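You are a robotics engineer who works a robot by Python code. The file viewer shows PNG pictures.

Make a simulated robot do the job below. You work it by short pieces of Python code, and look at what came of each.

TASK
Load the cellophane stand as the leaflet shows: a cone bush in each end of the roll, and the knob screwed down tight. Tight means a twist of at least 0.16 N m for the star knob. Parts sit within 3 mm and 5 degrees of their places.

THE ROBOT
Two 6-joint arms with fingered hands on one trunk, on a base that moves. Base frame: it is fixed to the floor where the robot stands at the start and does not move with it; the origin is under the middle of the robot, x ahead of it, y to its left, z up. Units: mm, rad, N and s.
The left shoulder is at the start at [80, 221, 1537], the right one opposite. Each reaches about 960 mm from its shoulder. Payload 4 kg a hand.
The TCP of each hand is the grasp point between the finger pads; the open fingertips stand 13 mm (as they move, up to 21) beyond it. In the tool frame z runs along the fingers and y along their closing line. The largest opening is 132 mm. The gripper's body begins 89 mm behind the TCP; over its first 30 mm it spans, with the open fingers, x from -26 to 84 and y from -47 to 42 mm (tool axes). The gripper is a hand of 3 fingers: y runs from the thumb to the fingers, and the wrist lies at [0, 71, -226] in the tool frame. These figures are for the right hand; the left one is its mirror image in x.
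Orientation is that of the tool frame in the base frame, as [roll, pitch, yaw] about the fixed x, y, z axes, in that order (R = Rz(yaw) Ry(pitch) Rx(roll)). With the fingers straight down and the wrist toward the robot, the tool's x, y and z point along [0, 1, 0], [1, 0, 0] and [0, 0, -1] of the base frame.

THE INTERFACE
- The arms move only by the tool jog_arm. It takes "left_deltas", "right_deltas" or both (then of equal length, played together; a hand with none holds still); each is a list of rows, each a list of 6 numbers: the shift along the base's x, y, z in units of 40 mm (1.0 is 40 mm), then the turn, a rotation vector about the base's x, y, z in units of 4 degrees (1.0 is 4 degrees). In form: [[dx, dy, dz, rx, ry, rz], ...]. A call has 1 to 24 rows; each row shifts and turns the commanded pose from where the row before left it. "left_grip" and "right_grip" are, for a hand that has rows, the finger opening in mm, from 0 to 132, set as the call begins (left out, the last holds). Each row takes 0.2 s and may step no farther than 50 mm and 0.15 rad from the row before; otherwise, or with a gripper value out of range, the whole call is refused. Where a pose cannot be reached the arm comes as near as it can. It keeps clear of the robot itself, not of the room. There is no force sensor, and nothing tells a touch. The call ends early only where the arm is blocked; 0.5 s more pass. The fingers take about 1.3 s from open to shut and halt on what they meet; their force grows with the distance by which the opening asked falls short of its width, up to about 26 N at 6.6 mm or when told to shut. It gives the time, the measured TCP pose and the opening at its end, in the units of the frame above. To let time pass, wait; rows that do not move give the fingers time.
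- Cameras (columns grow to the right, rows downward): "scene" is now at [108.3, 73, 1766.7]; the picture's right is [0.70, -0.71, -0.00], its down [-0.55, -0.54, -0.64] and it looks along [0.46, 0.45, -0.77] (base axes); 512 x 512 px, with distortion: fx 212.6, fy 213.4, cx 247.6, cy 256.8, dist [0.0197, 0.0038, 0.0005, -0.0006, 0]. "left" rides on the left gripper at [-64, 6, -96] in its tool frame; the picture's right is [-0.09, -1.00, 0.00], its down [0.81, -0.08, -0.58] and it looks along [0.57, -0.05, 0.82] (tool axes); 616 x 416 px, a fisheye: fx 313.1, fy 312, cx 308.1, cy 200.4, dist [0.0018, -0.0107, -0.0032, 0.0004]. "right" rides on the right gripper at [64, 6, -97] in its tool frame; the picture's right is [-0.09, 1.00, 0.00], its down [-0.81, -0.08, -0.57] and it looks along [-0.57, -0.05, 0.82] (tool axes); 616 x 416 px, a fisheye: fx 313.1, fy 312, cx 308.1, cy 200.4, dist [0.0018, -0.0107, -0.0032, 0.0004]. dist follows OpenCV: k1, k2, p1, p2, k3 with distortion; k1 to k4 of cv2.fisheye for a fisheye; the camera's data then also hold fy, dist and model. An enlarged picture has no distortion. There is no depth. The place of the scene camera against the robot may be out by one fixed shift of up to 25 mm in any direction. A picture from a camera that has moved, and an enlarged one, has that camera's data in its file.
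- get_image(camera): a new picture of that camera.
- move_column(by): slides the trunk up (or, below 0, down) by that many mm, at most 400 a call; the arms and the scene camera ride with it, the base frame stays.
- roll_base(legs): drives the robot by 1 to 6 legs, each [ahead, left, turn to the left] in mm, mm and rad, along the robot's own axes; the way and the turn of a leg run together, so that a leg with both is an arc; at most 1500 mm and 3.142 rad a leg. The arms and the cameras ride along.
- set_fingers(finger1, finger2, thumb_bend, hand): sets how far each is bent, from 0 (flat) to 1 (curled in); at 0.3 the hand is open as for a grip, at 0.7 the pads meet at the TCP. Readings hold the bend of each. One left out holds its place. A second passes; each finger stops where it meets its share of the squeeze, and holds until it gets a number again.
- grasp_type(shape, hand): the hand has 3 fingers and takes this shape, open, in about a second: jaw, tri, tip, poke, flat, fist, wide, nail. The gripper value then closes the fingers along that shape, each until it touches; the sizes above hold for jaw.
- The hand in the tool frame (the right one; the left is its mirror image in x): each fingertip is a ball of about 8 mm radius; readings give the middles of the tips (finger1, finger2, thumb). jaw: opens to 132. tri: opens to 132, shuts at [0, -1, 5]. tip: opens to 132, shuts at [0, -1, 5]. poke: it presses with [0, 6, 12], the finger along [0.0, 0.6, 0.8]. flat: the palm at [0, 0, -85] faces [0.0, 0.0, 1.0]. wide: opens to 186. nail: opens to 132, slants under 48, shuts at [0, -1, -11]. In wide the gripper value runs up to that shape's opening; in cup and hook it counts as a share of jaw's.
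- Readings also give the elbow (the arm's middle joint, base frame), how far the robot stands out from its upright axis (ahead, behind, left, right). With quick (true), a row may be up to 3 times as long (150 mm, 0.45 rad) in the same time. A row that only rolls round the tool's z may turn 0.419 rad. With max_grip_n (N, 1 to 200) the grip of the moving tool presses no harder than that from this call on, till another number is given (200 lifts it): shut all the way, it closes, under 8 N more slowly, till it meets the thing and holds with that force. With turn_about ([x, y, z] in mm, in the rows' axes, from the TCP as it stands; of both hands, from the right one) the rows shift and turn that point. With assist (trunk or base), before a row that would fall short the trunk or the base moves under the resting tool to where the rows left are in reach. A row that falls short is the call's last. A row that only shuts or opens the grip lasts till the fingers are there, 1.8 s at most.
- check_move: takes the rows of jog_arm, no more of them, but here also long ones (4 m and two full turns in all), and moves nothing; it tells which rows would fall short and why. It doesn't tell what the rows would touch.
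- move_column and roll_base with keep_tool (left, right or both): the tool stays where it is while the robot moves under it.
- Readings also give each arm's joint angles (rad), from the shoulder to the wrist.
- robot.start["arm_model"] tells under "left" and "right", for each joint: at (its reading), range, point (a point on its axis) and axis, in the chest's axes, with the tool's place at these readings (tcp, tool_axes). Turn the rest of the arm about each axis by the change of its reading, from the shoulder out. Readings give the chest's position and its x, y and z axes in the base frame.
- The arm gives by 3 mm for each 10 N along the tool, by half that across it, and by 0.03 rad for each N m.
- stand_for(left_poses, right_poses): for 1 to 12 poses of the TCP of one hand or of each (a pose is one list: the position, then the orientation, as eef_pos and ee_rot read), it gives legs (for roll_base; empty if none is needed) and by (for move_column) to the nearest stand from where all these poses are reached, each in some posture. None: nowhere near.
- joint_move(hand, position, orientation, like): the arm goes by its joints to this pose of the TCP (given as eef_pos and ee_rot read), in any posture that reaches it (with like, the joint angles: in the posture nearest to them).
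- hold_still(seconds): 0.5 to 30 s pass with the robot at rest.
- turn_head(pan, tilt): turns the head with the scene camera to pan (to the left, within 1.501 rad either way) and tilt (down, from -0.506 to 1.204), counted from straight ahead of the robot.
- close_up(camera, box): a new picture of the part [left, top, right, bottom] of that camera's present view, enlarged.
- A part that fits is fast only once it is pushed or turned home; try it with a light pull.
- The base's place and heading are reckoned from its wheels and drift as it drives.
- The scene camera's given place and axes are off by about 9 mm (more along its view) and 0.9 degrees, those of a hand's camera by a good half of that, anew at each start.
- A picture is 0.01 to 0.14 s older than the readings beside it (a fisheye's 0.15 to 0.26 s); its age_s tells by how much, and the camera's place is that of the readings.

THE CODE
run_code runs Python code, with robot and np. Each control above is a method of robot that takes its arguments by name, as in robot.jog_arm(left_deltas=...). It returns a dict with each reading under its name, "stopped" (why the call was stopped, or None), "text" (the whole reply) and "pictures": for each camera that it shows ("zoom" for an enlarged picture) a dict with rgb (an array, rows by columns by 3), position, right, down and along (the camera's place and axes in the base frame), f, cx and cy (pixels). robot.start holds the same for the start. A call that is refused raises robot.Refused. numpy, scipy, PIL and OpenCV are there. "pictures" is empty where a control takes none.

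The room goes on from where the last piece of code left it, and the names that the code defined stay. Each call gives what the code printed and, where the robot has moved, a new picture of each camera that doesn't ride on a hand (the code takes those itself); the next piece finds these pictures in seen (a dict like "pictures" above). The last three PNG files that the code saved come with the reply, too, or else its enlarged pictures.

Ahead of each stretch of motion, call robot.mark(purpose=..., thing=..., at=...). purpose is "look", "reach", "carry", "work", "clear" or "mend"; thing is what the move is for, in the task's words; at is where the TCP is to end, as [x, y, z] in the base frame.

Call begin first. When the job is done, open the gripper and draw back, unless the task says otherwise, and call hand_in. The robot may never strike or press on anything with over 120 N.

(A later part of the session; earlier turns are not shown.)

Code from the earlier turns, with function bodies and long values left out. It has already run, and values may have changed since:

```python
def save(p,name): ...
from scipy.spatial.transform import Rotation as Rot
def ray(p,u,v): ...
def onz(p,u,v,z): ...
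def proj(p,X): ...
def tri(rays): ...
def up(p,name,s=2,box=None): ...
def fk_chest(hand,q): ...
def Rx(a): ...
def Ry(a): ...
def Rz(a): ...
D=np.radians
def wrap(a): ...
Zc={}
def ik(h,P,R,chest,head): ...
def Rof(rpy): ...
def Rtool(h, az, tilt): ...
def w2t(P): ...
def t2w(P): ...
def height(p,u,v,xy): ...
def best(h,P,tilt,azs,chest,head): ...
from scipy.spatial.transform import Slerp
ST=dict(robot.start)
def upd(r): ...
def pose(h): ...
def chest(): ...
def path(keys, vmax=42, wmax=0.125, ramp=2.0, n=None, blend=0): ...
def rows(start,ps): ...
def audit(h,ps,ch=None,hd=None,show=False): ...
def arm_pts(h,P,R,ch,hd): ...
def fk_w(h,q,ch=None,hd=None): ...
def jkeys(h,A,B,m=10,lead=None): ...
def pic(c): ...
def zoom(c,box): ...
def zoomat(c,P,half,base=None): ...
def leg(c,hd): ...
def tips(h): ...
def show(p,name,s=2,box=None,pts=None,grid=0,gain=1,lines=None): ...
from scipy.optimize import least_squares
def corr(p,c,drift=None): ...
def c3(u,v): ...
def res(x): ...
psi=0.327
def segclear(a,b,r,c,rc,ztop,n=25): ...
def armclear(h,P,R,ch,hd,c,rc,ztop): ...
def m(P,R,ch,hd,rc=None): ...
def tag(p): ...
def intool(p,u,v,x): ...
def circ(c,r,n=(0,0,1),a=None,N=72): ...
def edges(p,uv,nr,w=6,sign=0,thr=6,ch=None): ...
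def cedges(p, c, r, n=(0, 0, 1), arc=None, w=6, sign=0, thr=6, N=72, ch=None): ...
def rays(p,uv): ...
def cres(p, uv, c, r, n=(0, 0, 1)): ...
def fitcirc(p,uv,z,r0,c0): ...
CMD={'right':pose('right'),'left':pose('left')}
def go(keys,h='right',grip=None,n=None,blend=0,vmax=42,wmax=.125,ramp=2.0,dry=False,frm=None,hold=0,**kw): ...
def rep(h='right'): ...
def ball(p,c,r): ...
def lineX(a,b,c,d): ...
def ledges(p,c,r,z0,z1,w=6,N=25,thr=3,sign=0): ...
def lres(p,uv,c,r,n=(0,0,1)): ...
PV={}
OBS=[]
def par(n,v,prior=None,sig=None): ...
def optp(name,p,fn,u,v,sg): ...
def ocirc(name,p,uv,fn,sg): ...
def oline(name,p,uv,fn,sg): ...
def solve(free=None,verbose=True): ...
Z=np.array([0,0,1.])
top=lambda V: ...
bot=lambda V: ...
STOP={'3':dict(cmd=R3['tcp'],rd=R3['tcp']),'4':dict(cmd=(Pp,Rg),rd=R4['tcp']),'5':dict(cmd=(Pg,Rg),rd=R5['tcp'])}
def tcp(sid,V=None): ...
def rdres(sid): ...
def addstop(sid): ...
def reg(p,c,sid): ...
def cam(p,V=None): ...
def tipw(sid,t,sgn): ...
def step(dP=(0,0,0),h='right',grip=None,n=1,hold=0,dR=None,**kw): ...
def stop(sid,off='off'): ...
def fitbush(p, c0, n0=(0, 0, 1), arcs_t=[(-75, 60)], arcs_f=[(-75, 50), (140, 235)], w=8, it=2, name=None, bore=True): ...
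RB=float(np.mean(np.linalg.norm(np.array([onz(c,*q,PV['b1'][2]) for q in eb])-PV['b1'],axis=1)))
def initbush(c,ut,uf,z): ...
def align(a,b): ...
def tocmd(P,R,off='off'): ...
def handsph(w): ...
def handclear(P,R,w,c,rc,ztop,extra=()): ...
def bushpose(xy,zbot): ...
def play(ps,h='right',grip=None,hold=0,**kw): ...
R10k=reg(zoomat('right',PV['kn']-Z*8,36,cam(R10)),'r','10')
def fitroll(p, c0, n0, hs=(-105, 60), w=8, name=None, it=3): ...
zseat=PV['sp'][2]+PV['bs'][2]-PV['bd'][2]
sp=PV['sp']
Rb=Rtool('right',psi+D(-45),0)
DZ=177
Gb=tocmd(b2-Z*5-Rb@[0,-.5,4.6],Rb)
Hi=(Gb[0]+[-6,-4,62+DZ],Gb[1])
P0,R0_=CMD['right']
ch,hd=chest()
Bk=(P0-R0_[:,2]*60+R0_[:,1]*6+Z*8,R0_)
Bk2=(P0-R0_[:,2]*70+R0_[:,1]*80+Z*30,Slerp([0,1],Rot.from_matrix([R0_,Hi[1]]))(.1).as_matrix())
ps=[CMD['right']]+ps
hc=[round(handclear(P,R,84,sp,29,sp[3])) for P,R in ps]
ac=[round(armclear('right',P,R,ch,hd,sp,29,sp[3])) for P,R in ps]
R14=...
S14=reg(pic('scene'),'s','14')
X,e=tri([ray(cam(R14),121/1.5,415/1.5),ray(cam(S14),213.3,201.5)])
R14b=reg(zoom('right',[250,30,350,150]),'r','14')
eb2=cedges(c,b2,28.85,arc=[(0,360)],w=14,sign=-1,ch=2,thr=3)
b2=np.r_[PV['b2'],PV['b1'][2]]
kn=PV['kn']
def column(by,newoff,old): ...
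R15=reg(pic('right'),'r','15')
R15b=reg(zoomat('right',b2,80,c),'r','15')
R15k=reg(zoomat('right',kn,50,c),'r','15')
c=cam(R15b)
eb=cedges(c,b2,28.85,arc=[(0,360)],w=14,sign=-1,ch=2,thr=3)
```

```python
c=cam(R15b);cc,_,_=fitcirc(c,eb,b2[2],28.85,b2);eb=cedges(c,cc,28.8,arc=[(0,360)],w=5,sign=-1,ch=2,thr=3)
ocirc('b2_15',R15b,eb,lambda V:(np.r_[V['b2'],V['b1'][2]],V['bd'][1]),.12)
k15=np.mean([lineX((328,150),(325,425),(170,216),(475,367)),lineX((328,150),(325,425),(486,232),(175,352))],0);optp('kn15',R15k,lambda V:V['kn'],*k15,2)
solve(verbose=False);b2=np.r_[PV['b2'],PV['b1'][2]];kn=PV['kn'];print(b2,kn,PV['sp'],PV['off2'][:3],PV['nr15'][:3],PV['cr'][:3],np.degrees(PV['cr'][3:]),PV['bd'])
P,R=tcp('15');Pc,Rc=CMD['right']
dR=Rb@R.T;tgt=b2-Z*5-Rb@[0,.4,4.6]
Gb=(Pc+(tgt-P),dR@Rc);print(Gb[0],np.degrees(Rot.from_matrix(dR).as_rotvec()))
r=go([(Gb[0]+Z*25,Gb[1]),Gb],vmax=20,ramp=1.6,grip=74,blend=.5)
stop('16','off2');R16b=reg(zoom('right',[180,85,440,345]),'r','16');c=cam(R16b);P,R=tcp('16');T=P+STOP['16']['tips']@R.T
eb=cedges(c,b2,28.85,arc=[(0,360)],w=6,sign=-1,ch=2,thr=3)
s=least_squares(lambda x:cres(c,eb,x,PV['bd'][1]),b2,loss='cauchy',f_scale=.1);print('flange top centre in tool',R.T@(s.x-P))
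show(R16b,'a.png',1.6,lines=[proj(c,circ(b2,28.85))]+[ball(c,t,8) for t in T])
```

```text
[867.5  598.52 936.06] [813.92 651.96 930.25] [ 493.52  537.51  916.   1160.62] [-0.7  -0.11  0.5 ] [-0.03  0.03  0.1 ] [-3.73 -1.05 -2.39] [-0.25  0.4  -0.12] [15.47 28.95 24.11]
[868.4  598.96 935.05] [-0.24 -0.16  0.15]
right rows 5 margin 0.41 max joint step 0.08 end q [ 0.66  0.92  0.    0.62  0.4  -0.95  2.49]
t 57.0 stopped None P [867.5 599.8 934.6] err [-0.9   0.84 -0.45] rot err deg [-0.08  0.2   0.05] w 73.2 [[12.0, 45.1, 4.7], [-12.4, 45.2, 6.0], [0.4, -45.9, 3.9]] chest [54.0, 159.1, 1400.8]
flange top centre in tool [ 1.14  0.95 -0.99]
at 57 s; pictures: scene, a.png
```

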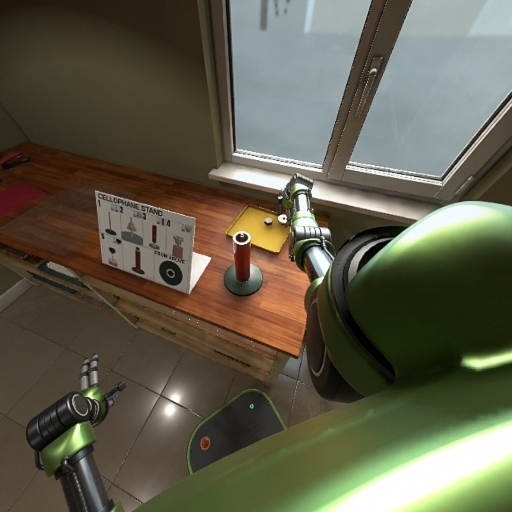

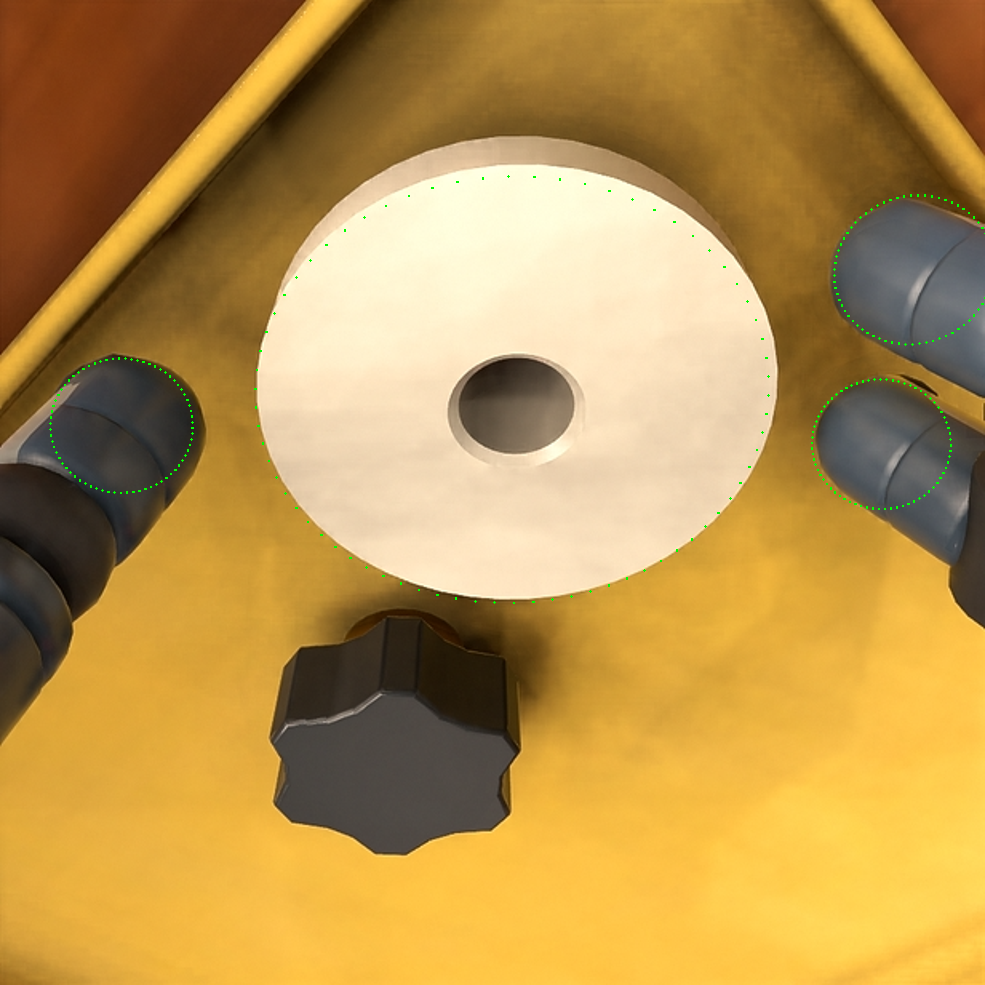

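```python
def fitflange(p,c0,n0=(0,0,1),w=7,it=3,name=None,arcs=[(0,360)]):
    x=np.r_[c0,n0[0]/n0[2],n0[1]/n0[2]];rf=PV['bd'][1]
    for k in range(it):
        n=np.r_[x[3:],1];n/=np.linalg.norm(n)
        ef=cedges(p,x[:3],rf,n,arc=arcs,w=w,sign=-1,ch=2,thr=2,N=144);eb=cedges(p,x[:3],RB,n,arc=[(0,360)],w=w*.6,sign=1,ch=2,thr=2,N=60)
        f=lambda x:np.r_[cres(p,ef,x[:3],rf,np.r_[x[3:],1]),cres(p,eb,x[:3],RB,np.r_[x[3:],1])]
        s=least_squares(f,x,loss='cauchy',f_scale=.08,x_scale=[1,1,1,.02,.02]);x=s.x;w=max(3,w/2)
    n=np.r_[x[3:],1];n/=np.linalg.norm(n);E=np.vstack([ef,eb])
    if name: show(p,name,1.5,lines=[E[np.abs(s.fun)<.2]])
    print('flange',x[:3],'tilt deg',np.degrees(x[3:]),'med',np.median(np.abs(s.fun)).round(3),'inliers',int((np.abs(s.fun)<.2).sum()),len(E));return x[:3],n
f16,n16=fitflange(cam(R16b),s.x)
r=step(R[:,0]*1.0+R[:,1]*.4+Z*.4,grip=0,max_grip_n=12,hold=5)
stop('17','off2');R17b=reg(zoom('right',[180,85,440,345]),'r','17');P,R=tcp('17')
f17,n17=fitflange(cam(R17b),f16,w=10,name='a.png');print('in tool',R.T@(f17-P),R.T@n17)
if np.degrees(np.arccos(n17[2]))<3 and 48<ST['right_gripper_width']<60:
    robot.mark(purpose='carry',thing='second cone bush into the top of the roll',at=[493.5,537.5,1153])
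    r=go([(CMD['right'][0]+[-8,-5,48],CMD['right'][1])],vmax=18,ramp=1.8)
    stop('18','off2');R18b=reg(zoom('right',[180,85,440,345]),'r','18');P2,R2=tcp('18')
    f18,n18=fitflange(cam(R18b),P2+R2@R.T@(f17-P),w=10,name='b.png');print('in tool',R2.T@(f18-P2),R2.T@n18)
```

```text
flange [868.44 597.34 936.73] tilt deg [-0.19 -0.16] med 0.021 inliers 187 188
t 58.7 stopped None P [868.2 597.8 935.5] err [-0.92 -0.36  0.04] rot err deg [-0.08  0.2  -0.  ] w 50.1 [[11.4, 34.1, 5.0], [-12.3, 32.8, 5.4], [-0.6, -32.8, 4.1]] chest [54.1, 159.1, 1400.8]
flange [867.75 596.74 937.1 ] tilt deg [-0.23 -0.34] med 0.028 inliers 178 181
in tool [-0.03  1.48 -1.15] [ 0.    0.01 -1.  ]
right rows 5 margin 0.43 max joint step 0.07 end q [ 0.66  0.86  0.    0.88  0.36 -1.13  2.57]
t 60.1 stopped None P [859.2 592.8 982.3] err [-1.92 -0.36 -1.16] rot err deg [-0.03  0.17 -0.  ] w 49.9 [[11.4, 34.1, 5.0], [-12.3, 32.8, 5.4], [-0.6, -32.8, 4.1]] chest [54.0, 159.0, 1400.8]
flange [859.81 591.64 985.19] tilt deg [-0.21 -0.46] med 0.027 inliers 167 173
in tool [ 0.07  1.54 -1.23] [ 0.    0.01 -1.  ]
at 60 s; pictures: scene, a.png, b.png
```

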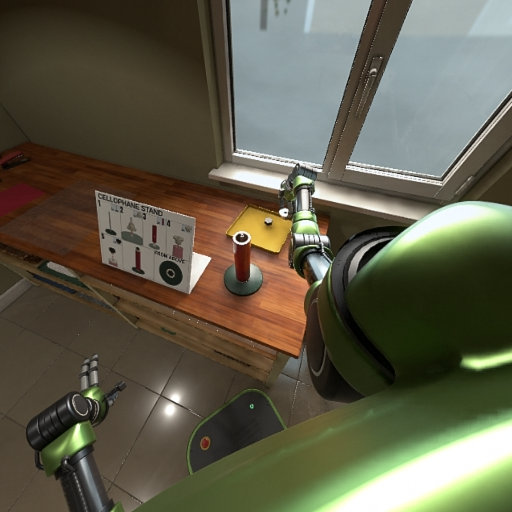

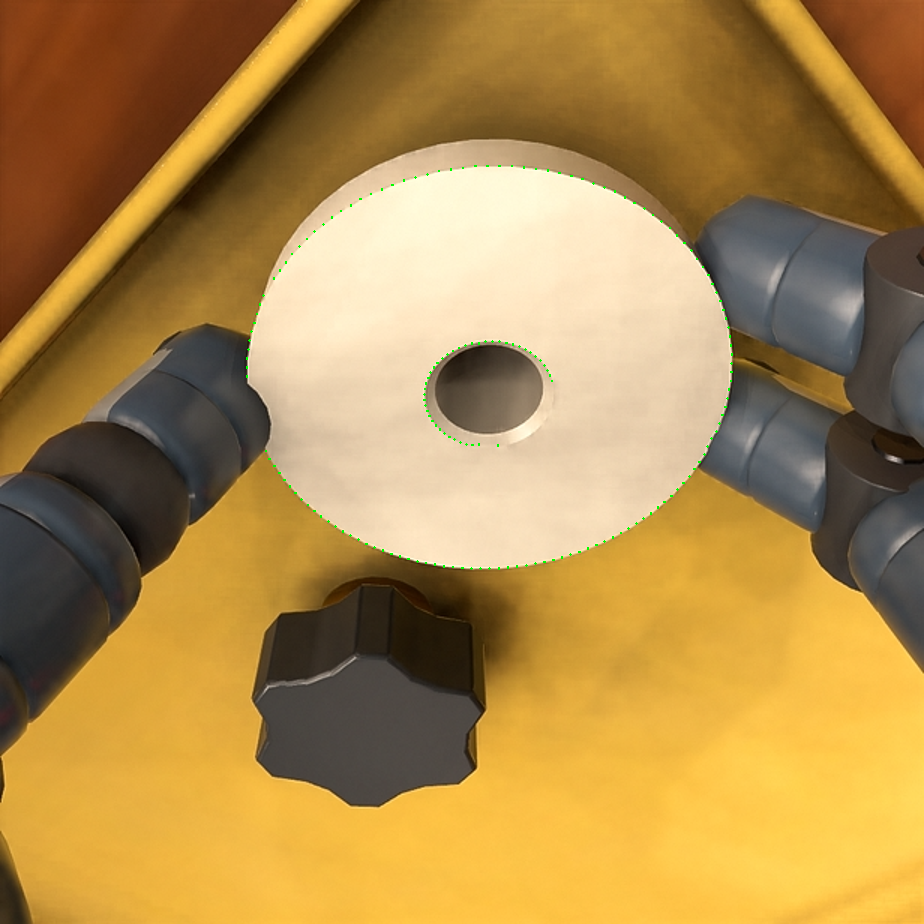

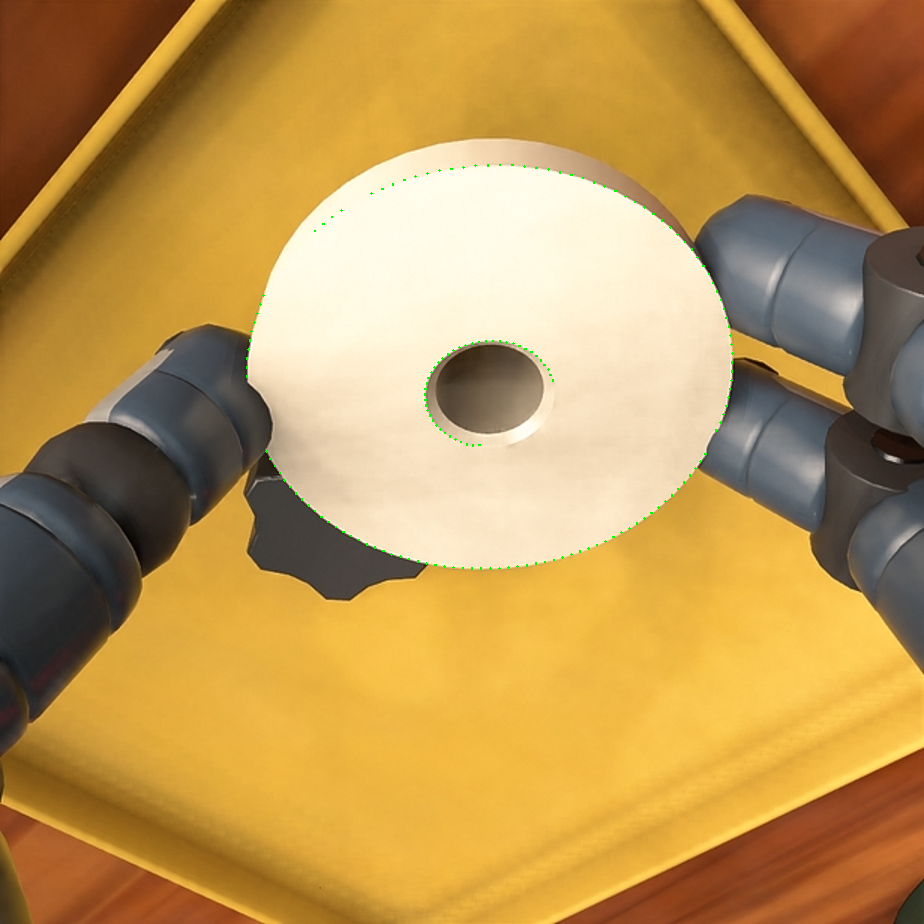

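```python
FT=(R2.T@(f18-P2),R2.T@n18)
column(DZ,'off3','off2');OBS.append(('lk13',lambda V:(V['off3']-V['off'])/[.3,.3,.5,.0005,.0005,.0005]));PV['off3']=PV['off'].copy()
Rt=Rtool('right',psi+D(-17),0);sp=PV['sp']
Rt=align(Rt@FT[1],Z)@Rt if False else Rt
A=tocmd(np.r_[sp[:2],sp[3]+42]-Rt@FT[0],Rt,'off3');P0,R0_=CMD['right'];sl=Slerp([0,1],Rot.from_matrix([R0_,A[1]]))
K=[(P0*.55+A[0]*.45+Z*30,sl(.45).as_matrix()),(P0*.2+A[0]*.8+Z*14,sl(.85).as_matrix()),A]
ps=go(K,dry=True,blend=1,vmax=38,ramp=2.5);ch,hd=chest();ex=[(np.array([0,0,16.]),17)]
print([round(min(handclear(P,R,52,sp,29,1146,ex),handclear(P,R,52,sp,6,sp[3],ex),armclear('right',P,R,ch,hd,sp,29,sp[3]))) for P,R in ps])
r=play(ps)
stop('19','off3');R19=reg(pic('right'),'r','19');R19b=reg(zoom('right',[170,50,450,330]),'r','19');P,R=tcp('19');c=cam(R19b)
f19,n19=fitflange(c,P+R@FT[0],w=8);print('in tool',R.T@(f19-P),R.T@n19,'spindle',sp)
show(R19b,'a.png',1.6,lines=[proj(c,circ(np.r_[sp[:2],zseat+219],28.5)),proj(c,circ(np.r_[sp[:2],zseat+219],19.3))],pts=proj(c,top(PV)))
Z19s=reg(zoom('scene',[202,225,287,310]),'s','19');c=cam(Z19s);show(Z19s,'b.png',2,lines=[proj(c,circ(f19,28.9)),proj(c,circ(f19-Z*32,15.4))],pts=proj(c,top(PV)))
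```

```text
column 177 travel 177.0 chest [ -0.9  -0.7 177.4] None
t 62.8 stopped None P [ 859.9  592.8 1159.7] err [-1.22 -0.36 -0.76] rot err deg [-0.03  0.17 -0.  ] w 49.9 [[11.4, 34.1, 5.0], [-12.3, 32.8, 5.4], [-0.6, -32.8, 4.1]] chest [53.1, 158.3, 1578.2]
right rows 13 margin 0.28 max joint step 0.18 end q [ 0.29  0.16  0.    2.18  0.4  -1.73  2.7 ]
[181, 168, 154, 143, 136, 131, 127, 98, 69, 42, 21, 9, 8]
right rows 13 margin 0.28 max joint step 0.18 end q [ 0.29  0.16  0.    2.18  0.4  -1.73  2.7 ]
t 66.6 stopped None P [ 491.7  540.5 1202.1] err [-2.34  1.28  0.5 ] rot err deg [-0.18  0.12 -0.25] w 49.8 [[11.4, 34.1, 5.0], [-11.7, 33.0, 5.5], [-0.6, -32.8, 4.1]] chest [52.5, 158.9, 1578.5]
flange [ 493.65  537.66 1202.57] tilt deg [ 0.36 -0.64] med 0.026 inliers 127 138
in tool [ 0.2   1.39 -1.18] [ 0.01  0.01 -1.  ] spindle [ 493.52  537.51  916.   1160.62]
at 67 s; pictures: scene, a.png, b.png
```

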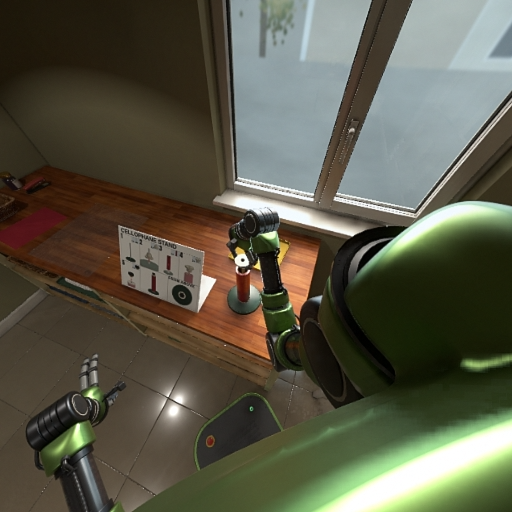

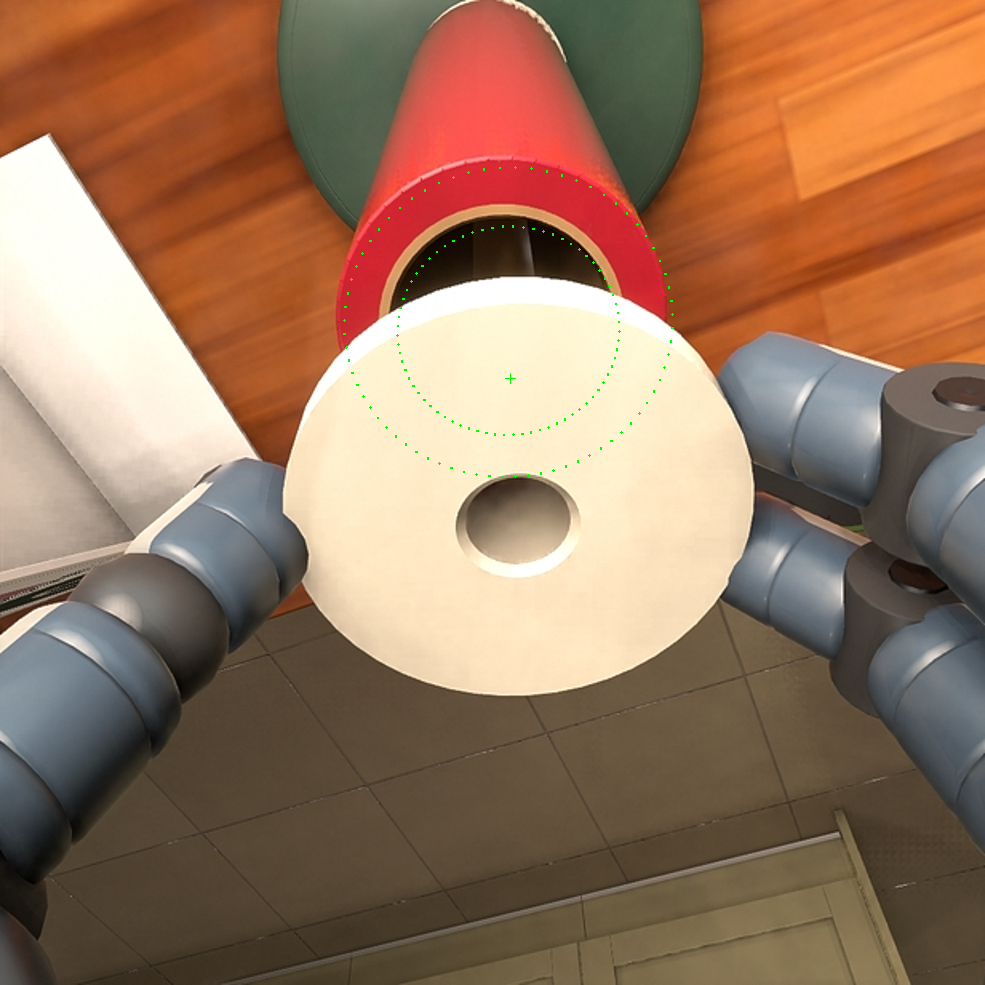

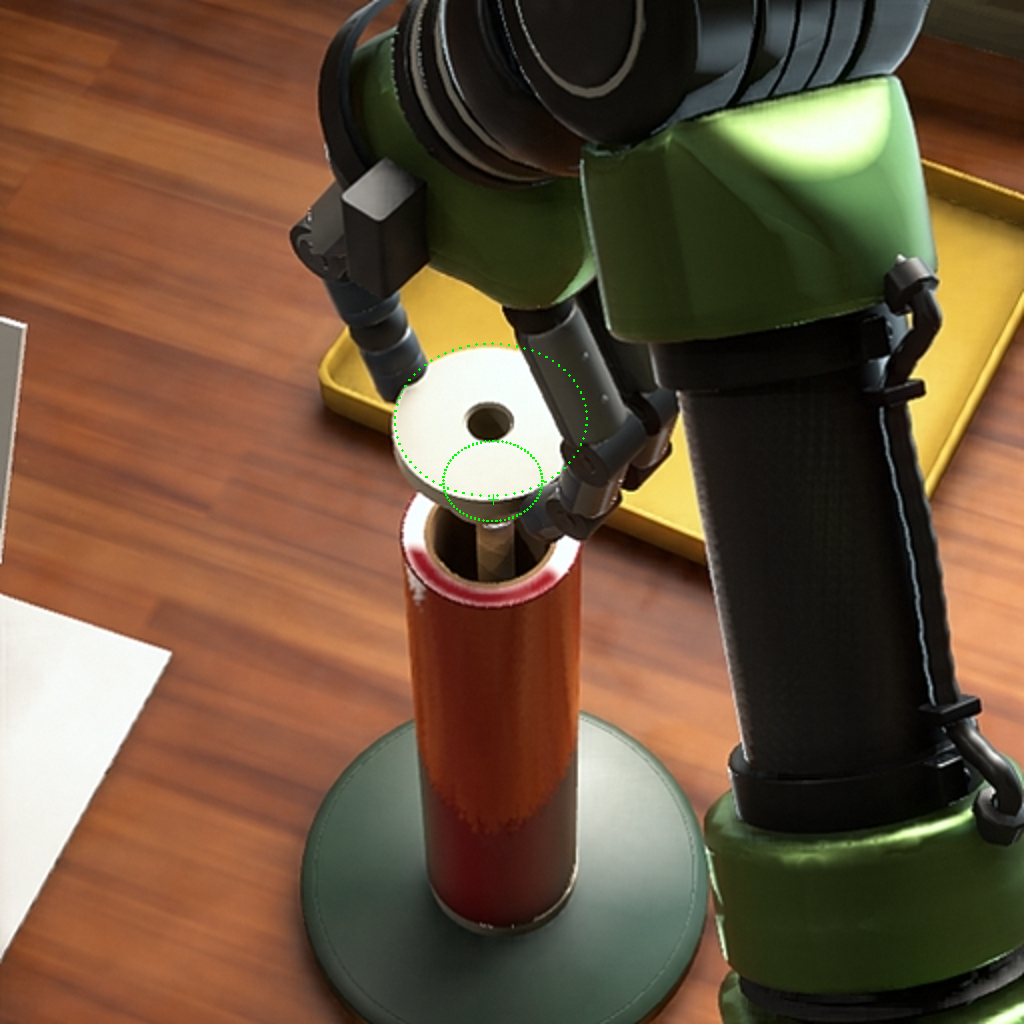

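```python
c=cam(R19b);c0=np.r_[sp[:2],zseat+219]+R[:,0]*1.6-R[:,1]*1.1
e1=cedges(c,c0,28.5,arc=[(-100,-55),(55,100)],w=4,thr=2,N=144);e2=cedges(c,c0,21.3,arc=[(-75,75)],w=4,thr=3,N=144,sign=-1,ch=1)
s=least_squares(lambda x:np.r_[cres(c,e1,x[:3],PV['rr'][0]),cres(c,e2,x[:3],x[3])],np.r_[c0,21.3],loss='cauchy',f_scale=.1);print('roll top',s.x)
es=edges(c,[(295.5,v) for v in range(146,170,3)]+[(334,v) for v in range(146,170,3)],np.tile([1.,0],(16,1)),4,0,.5);print(es.mean(0),proj(c,[np.r_[sp[:2],1120]]))
d=R[:,0]*1.2-R[:,1]*.7;P0,R0_=CMD['right'];dz=f19[2]-(zseat+219.3+8)+.7;print(dz)
Rn=align(n19,Z)@R0_;Rn=Slerp([0,1],Rot.from_matrix([R0_,Rn]))(.6).as_matrix()
ps=[(P0+d-Z*dz*t,Rn) for t in(.05,.15,.27,.39,.51,.63,.75,.85,.93,.98,1)]
r=play(ps)
stop('20','off3');R20b=reg(zoom('right',[180,85,440,345]),'r','20');P,R=tcp('20');c=cam(R20b)
f20,n20=fitflange(c,P+R@FT[0],w=8);print('in tool',R.T@(f20-P),R.T@n20)
show(R20b,'a.png',1.6,pts=proj(c,top(PV)))
Z20s=reg(zoom('scene',[202,225,287,310]),'s','20');show(Z20s,'b.png',4,(150,170,360,380))
```

```text
roll top [ 495.56  538.65 1145.1    21.16]
[313.67 156.5 ] [[315.73 179.28]]
50.471912532821946
right rows 11 margin 0.28 max joint step 0.02 end q [ 0.29  0.09  0.    2.1   0.39 -1.59  2.64]
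t 69.0 stopped None P [ 493.4  539.4 1152.5] err [-1.81 -0.56  1.37] rot err deg [ 0.32  0.34 -0.26] w 49.5 [[11.4, 34.1, 5.0], [-11.7, 33.0, 5.5], [-0.6, -32.8, 4.1]] chest [52.2, 158.7, 1578.5]
flange [ 494.83  538.38 1152.17] tilt deg [ 0.21 -0.26] med 0.022 inliers 143 153
in tool [ 0.2   1.41 -1.25] [ 0.01  0.01 -1.  ]
at 69 s; pictures: scene, a.png, b.png
```

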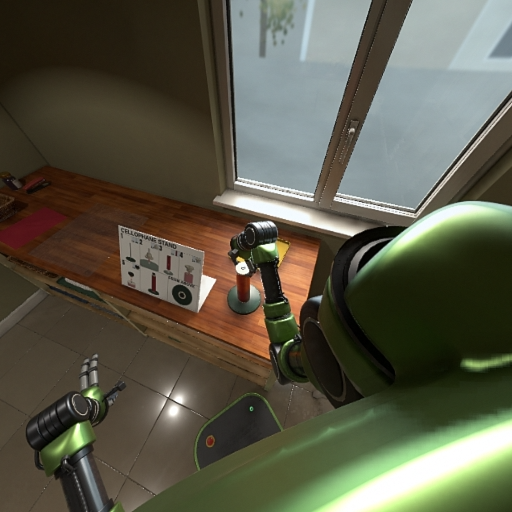

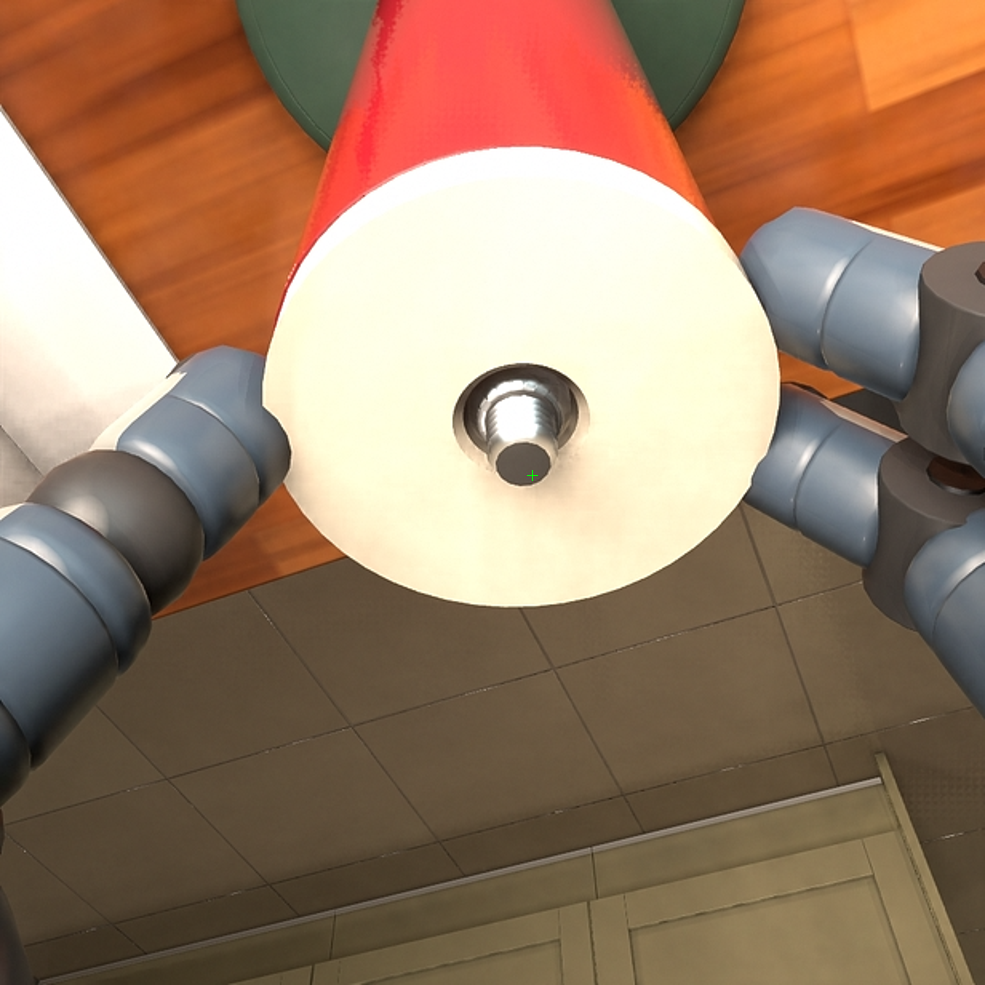

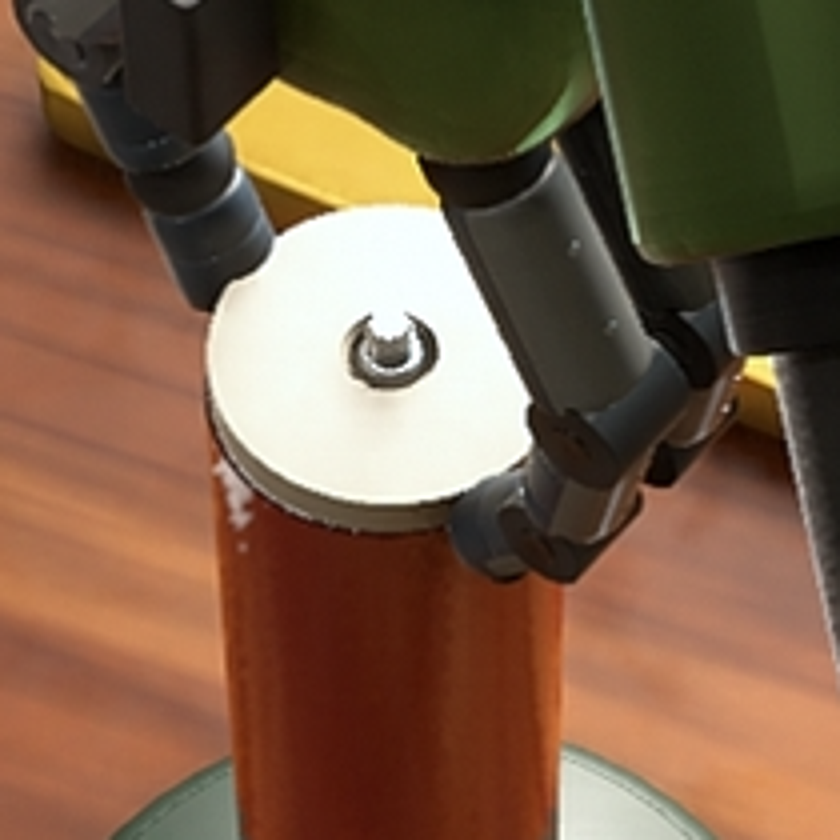

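```python
R20c=reg(zoom('right',[280,205,360,305]),'r','20');c=cam(R20c)
tipz=height(cam(R20b),326.8,289.7,f20);print('tip',tipz)
show(R20c,'a.png',1.6,grid=50,pts=proj(c,[np.r_[f20[:2]+R[:2,0]*4,f20[2]+k] for k in range(0,9,2)]))
# knob shape from the earlier pictures
c=cam(R15k);kn=PV['kn']
ptsk=[(306,148),(352,149),(386,189),(419,206),(477,214),(496,248),(475,287),(473,321),(488,353),(462,382),(412,387),(378,399),(345,425),(304,423),(272,394),(236,377),(187,368),(162,336),(177,301),(177,271),(158,228),(181,202),(234,196),(270,182)]
KP=np.array([onz(c,*q,kn[2])-kn for q in ptsk]);rad=np.linalg.norm(KP,axis=1);ang=np.degrees(np.arctan2(KP[:,1],KP[:,0]));print(rad.round(1),ang.round(0))
lob=rad>18.5;ph=np.degrees(np.angle(np.mean(np.exp(6j*D(ang[lob])))))/6;print('lobe at',ph,'table',ph-np.degrees(psi))
c=cam(R10k);a=onz(c,285,371,kn[2]);print('head depth',a[2]-height(c,305,466,a)[2],'knob height',kn[2]-(PV['b1'][2]-32.1))
for z in(1178,):
  for beta in(0,4,8):
    for dist in(410,480,540,580,610,640):
        row=''
        for az in range(-90,100,5):
            Rk=Rtool('right',D(az),0)@Rx(D(beta));so=ik('right',[75+dist,-222,z],Rk,np.array([0,0,1584]),0)
            row+=(' ' if not so else 'A' if so[0][0]>.06 else '.')
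        print(beta,dist,row,(Rk@Zc['right']['w'])[:2].round())
```

```text
tip [ 494.83  538.44 1160.15]
[20.5 20.8 16.8 16.9 21.1 20.9 17.4 17.6 20.9 20.9 17.5 17.5 21.  21.  17.4 17.4 20.8 20.7 17.3 17.1 20.6 20.2 16.8 16.7] [ -29.  -43.  -59.  -73.  -89. -103. -119. -136. -148. -163. -179.  166.  151.  138.  123.  107.   92.   77.   62.   47.   31.   18.    2.  -14.]
lobe at 24.256947030749828 table 5.5212271299719085
head depth 14.992262887720358 knob height 26.29177483838623
0 410 ...AAAAAAAAAAA........................ [70.  6.]
0 480 ...AAAAAAAAAAAAA...................... [70.  6.]
0 540 ...AAAAAAAAAAAAAA..................... [70.  6.]
0 580 ...AAAAAAAAAAAAAAAA................... [70.  6.]
0 610 ...AAAAAAAAAAAAAAAAA.................. [70.  6.]
0 640 ...AAAAAAAAAAAAAAAAAAA.......          [70.  6.]
4 410 ...AAAAAAAAAAAA....................... [86.  8.]
4 480 ...AAAAAAAAAAAAA...................... [86.  8.]
4 540 ...AAAAAAAAAAAAAA..................... [86.  8.]
4 580 ...AAAAAAAAAAAAAAAA................... [86.  8.]
4 610 ...AAAAAAAAAAAAAAAAA................ . [86.  8.]
4 640 ...AAAAAAAAAAAAAAAAAAA....             [86.  8.]
8 410 ...AAAAAAAAAAAA....................... [101.   9.]
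8 480 ...AAAAAAAAAAAAA...................... [101.   9.]
8 540 ...AAAAAAAAAAAAAAA.................... [101.   9.]
8 580 ...AAAAAAAAAAAAAAAA................... [101.   9.]
8 610 ...AAAAAAAAAAAAAAAAA.........          [101.   9.]
8 640 ..AAAAAAAAAAAAAAAAAAAA..               [101.   9.]
at 69 s; pictures: a.png
```

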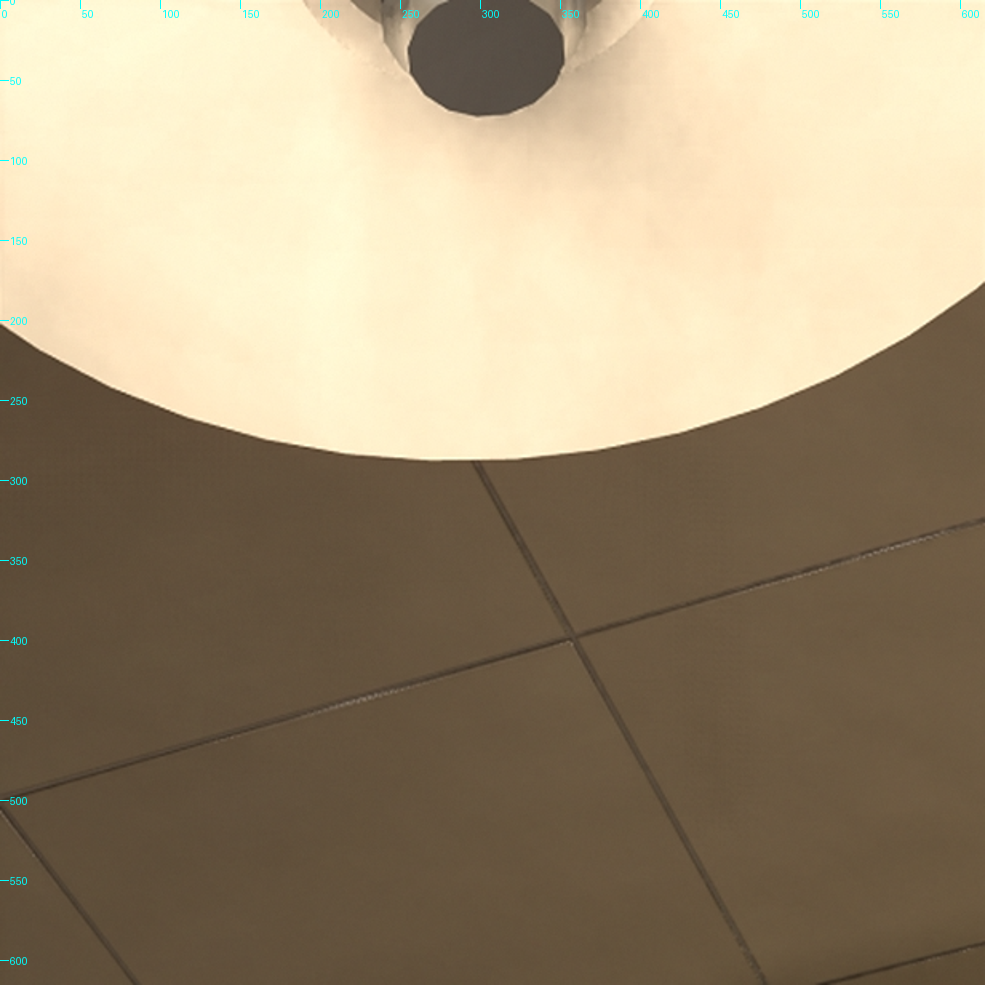

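```python
R20c=reg(zoom('right',[285,160,355,230]),'r','20');c=cam(R20c)
show(R20c,'a.png',1.6,grid=50,pts=proj(c,[np.r_[f20[:2]+R[:2,0]*4,f20[2]+k] for k in range(0,9,2)]))
for z in(1177,):
  for beta,th in((-5,0),(-10,0),(-15,0),(-20,0),(0,8),(0,-8)):
    for dist in(410,540,580,610,640,660):
        row=''
        for az in range(-100,270,5):
            Rk=Rtool('right',D(az),D(th))@Rx(D(beta));so=ik('right',[75+dist,-222,z],Rk,np.array([0,0,1584]),0)
            row+=(' ' if not so else 'A' if so[0][0]>.05 else '.')
        print(beta,th,dist,row,row[:38].count('A')*5)
```

```text
-5 0 410 .....AAAAAAAAAAA.............................................AAAAAAAAAAA.. 55
-5 0 540 .....AAAAAAAAAAAAAA.......................................AAAAAAAAAAAAAA.. 70
-5 0 580 .....AAAAAAAAAAAAAAAA...................................AAAAAAAAAAAAAAAA.. 80
-5 0 610 .....AAAAAAAAAAAAAAAAA.................................AAAAAAAAAAAAAAAAA.. 85
-5 0 640 .....AAAAAAAAAAAAAAAAAAA.............................AAAAAAAAAAAAAAAAAAA.. 95
-5 0 660 .....AAAAAAAAAAAAAAAAAAAAAAA.A                 A.AAAAAAAAAAAAAAAAAAAAAAA.. 120
-10 0 410 .....AAAAAAAAAA...............................................AAAAAAAAAA.. 50
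-10 0 540 .....AAAAAAAAAAAAAA.......................................AAAAAAAAAAAAAA.. 70
-10 0 580 .....AAAAAAAAAAAAAAAA...................................AAAAAAAAAAAAAAAA.. 80
-10 0 610 .....AAAAAAAAAAAAAAAAA.................................AAAAAAAAAAAAAAAAA.. 85
-10 0 640 .....AAAAAAAAAAAAAAAAAAA.............................AAAAAAAAAAAAAAAAAAA.. 95
-10 0 660 .....AAAAAAAAAAAAAAAAAAAAAA.......................AAAAAAAAAAAAAAAAAAAAAA.. 110
-15 0 410 .....AAAAAAAA...................................................AAAAAAAA.. 40
-15 0 540 .....AAAAAAAAAAAAA.........................................AAAAAAAAAAAAA.. 65
-15 0 580 .....AAAAAAAAAAAAAAA.....................................AAAAAAAAAAAAAAA.. 75
-15 0 610 .....AAAAAAAAAAAAAAAAA.................................AAAAAAAAAAAAAAAAA.. 85
-15 0 640 .....AAAAAAAAAAAAAAAAAAA.............................AAAAAAAAAAAAAAAAAAA.. 95
-15 0 660 .....AAAAAAAAAAAAAAAAAAAAAA.......................AAAAAAAAAAAAAAAAAAAAAA.. 110
-20 0 410 .....AAAAAA.......................................................AAAAAA.. 30
-20 0 540 .....AAAAAAAAAAAAA.........................................AAAAAAAAAAAAA.. 65
-20 0 580 .....AAAAAAAAAAAAAAA.....................................AAAAAAAAAAAAAAA.. 75
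-20 0 610 .....AAAAAAAAAAAAAAAAA.................................AAAAAAAAAAAAAAAAA.. 85
-20 0 640 .....AAAAAAAAAAAAAAAAAAAA...........................AAAAAAAAAAAAAAAAAAAA.. 100
-20 0 660 .....AAAAAAAAAAAAAAAAAAAAAA.......................AAAAAAAAAAAAAAAAAAAAAA.. 110
0 8 410 .....AAAAAAAAAAAAA............................................AAAAAAAAAA.. 65
0 8 540 ....AAAAAAAAAAAAAAAAA......................................AAAAAAAAAAAAA.. 85
0 8 580 ....AAAAAAAAAAAAAAAAAA...................................AAAAAAAAAAAAAAA.. 90
0 8 610 ....AAAAAAAAAAAAAAAAAAA................................AAAAAAAAAAAAAAAAA.. 95
0 8 640 ....AAAAAAAAAAAAAAAAAAAAA.........                  AAAAAAAAAAAAAAAAAAAA.. 105
0 8 660 ....AAAAAAAAAAAAAAAAAAAAAA....                          AAAAAAAAAAAAAAAA.. 110
0 -8 410 .....AAAAAAAAAA............................................AAAAAAAAAAAAA.. 50
0 -8 540 A....AAAAAAAAAAAAA......................................AAAAAAAAAAAAAAAAA. 70
0 -8 580 A....AAAAAAAAAAAAAAA...................................AAAAAAAAAAAAAAAAAA. 80
0 -8 610 A....AAAAAAAAAAAAAAAAA................................AAAAAAAAAAAAAAAAAAA. 90
0 -8 640 A....AAAAAAAAAAAAAAAAAAAA                  .........AAAAAAAAAAAAAAAAAAAAA. 105
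0 -8 660 A....AAAAAAAAAAAAAAAA                          ....AAAAAAAAAAAAAAAAAAAAAA. 85
at 69 s; pictures: a.png
```

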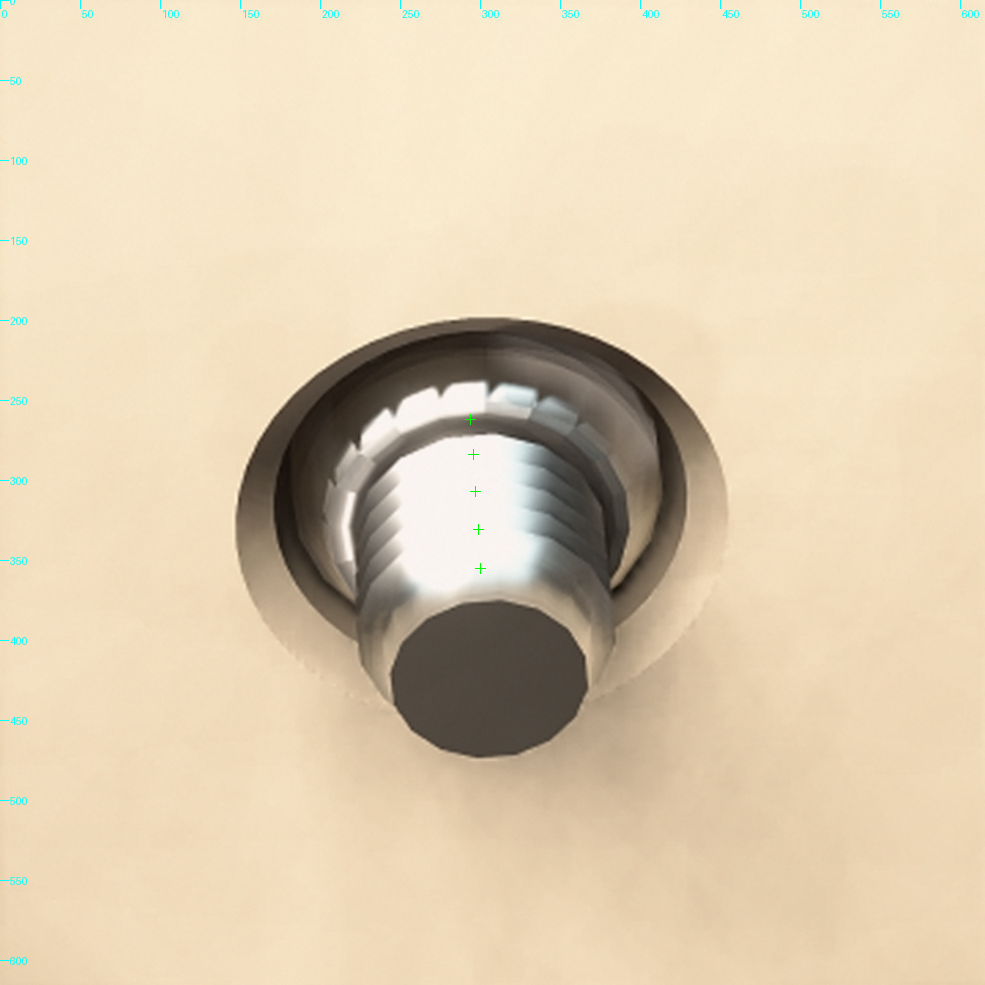

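```python
def jm(P,R,ch,hd):
    so=ik('right',P,R,ch,hd)
    if not so: return None
    q=so[0][1];rg=Zc['right']['rng'];return q,q[5]-rg[5,0],rg[6,1]-q[6]
for z in(1180,1174):
 for beta,th in((0,0),(-4,0),(-4,4),(-7,4),(-7,7),(0,5)):
  bst=None
  for dist in range(600,690,4):
    ok=[]
    for az in np.arange(-90,70,1.):
        o=jm([75+dist,-222,z],Rtool('right',D(az),D(th))@Rx(D(beta)),np.array([0,0,1584]),0)
        g=o is not None and o[1]>.06 and o[2]>.05 and o[0][3]>.25 and o[0][6]>0
        if g: ok.append(az)
        elif ok: break
    if ok and(bst is None or ok[-1]-ok[0]>bst[0]): bst=(ok[-1]-ok[0],dist,ok[0],ok[-1])
  print(z,beta,th,bst)
kn=PV['kn'];Rk=Rtool('right',D(ph-60),0);print(np.degrees(D(ph-60)-psi))
Gk=tocmd(kn-Z*7.5-Rk@[0,0,4.6],Rk,'off2');Hi=(Gk[0]+[-5,-4,55+DZ-0.7],Gk[1])
P0,R0_=CMD['right'];sl=Slerp([0,1],Rot.from_matrix([R0_,Hi[1]]))
K=[(P0+Z*42,R0_),(P0*.75+Hi[0]*.25+Z*48,sl(.12).as_matrix()),Hi]
ps=[CMD['right']]+go(K,dry=True,blend=.7,vmax=38,ramp=2);ch,hd=chest()
print([round(min(handclear(P,R,72,sp,29,1153),armclear('right',P,R,ch,hd,sp,29,sp[3]))) for P,R in ps])
for k in(0,.5,1): print('trunk',m(Hi[0]-Z*DZ*k,Hi[1],ch-Z*DZ*k,hd,30))
print(m(*Gk,ch-Z*DZ,hd,30))
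```

```text
1180 0 0 (np.float64(112.0), 656, np.float64(-79.0), np.float64(33.0))
1180 -4 0 (np.float64(116.0), 664, np.float64(-79.0), np.float64(37.0))
1180 -4 4 (np.float64(121.0), 672, np.float64(-79.0), np.float64(42.0))
1180 -7 4 (np.float64(129.0), 676, np.float64(-79.0), np.float64(50.0))
1180 -7 7 (np.float64(132.0), 680, np.float64(-79.0), np.float64(53.0))
1180 0 5 (np.float64(120.0), 664, np.float64(-80.0), np.float64(40.0))
1174 0 0 (np.float64(115.0), 652, np.float64(-79.0), np.float64(36.0))
1174 -4 0 (np.float64(120.0), 660, np.float64(-79.0), np.float64(41.0))
1174 -4 4 (np.float64(124.0), 668, np.float64(-79.0), np.float64(45.0))
1174 -7 4 (np.float64(132.0), 672, np.float64(-79.0), np.float64(53.0))
1174 -7 7 (np.float64(130.0), 680, np.float64(-79.0), np.float64(51.0))
1174 0 5 (np.float64(118.0), 664, np.float64(-80.0), np.float64(38.0))
-54.47877287002809
right rows 12 margin 0.11 max joint step 0.17 end q [ 0.53  0.82  0.    0.94  0.16 -1.08  2.89]
[5, 6, 21, 31, 42, 62, 87, 109, 109, 115, 125, 138, 145]
trunk 0.11/144
trunk 0.11/77
trunk 0.11/47
0.15/47
at 69 s; pictures: scene
```

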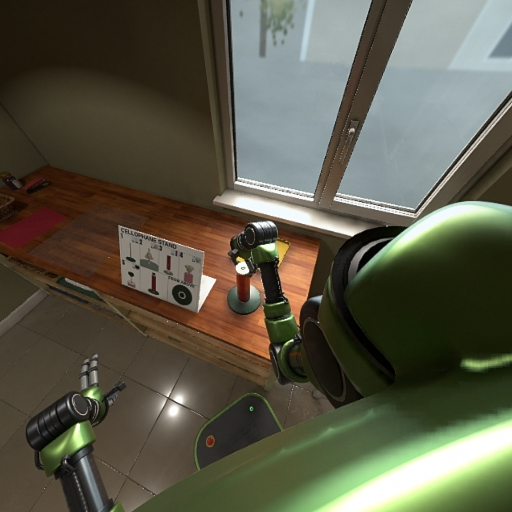

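```python
robot.mark(purpose='clear',thing='second cone bush',at=(CMD['right'][0]+Z*42).round().tolist())
r=step(grip=72,max_grip_n=200)
stop('21','off3');R21b=reg(zoom('right',[180,85,440,345]),'r','21');c=cam(R21b)
f21,n21=fitflange(c,f20,w=8);tip21=height(c,326.8,289.7,f21);print('settled by',f21-f20,tip21)
show(R21b,'a.png',1.4)
robot.mark(purpose='reach',thing='star knob',at=Gk[0].round().tolist())
r=play(ps[1:],grip=60)
Z22s=reg(zoom('scene',[202,245,287,330]),'s','22');show(Z22s,'b.png',2)
```

```text
t 70.3 stopped None P [ 495.   538.3 1150.8] err [-0.21 -1.66 -0.33] rot err deg [ 0.2   0.33 -0.26] w 70.1 [[12.1, 42.6, 4.6], [-11.6, 43.7, 5.0], [-0.9, -44.9, 3.9]] chest [52.4, 158.8, 1578.5]
flange [ 494.38  539.19 1152.27] tilt deg [-0.19  0.08] med 0.023 inliers 152 161
settled by [-0.45  0.8   0.1 ] [ 494.39  538.43 1159.57]
right rows 12 margin 0.11 max joint step 0.17 end q [ 0.53  0.82  0.    0.94  0.16 -1.08  2.89]
t 73.4 stopped None P [ 809.3  646.7 1156.9] err [-0.31 -1.37 -1.25] rot err deg [ 0.01  0.32 -0.21] w 60.2 [[11.2, 38.6, 4.9], [-12.3, 38.3, 5.1], [-0.3, -39.4, 3.9]] chest [52.4, 159.6, 1578.4]
at 73 s; pictures: scene, a.png, b.png
```

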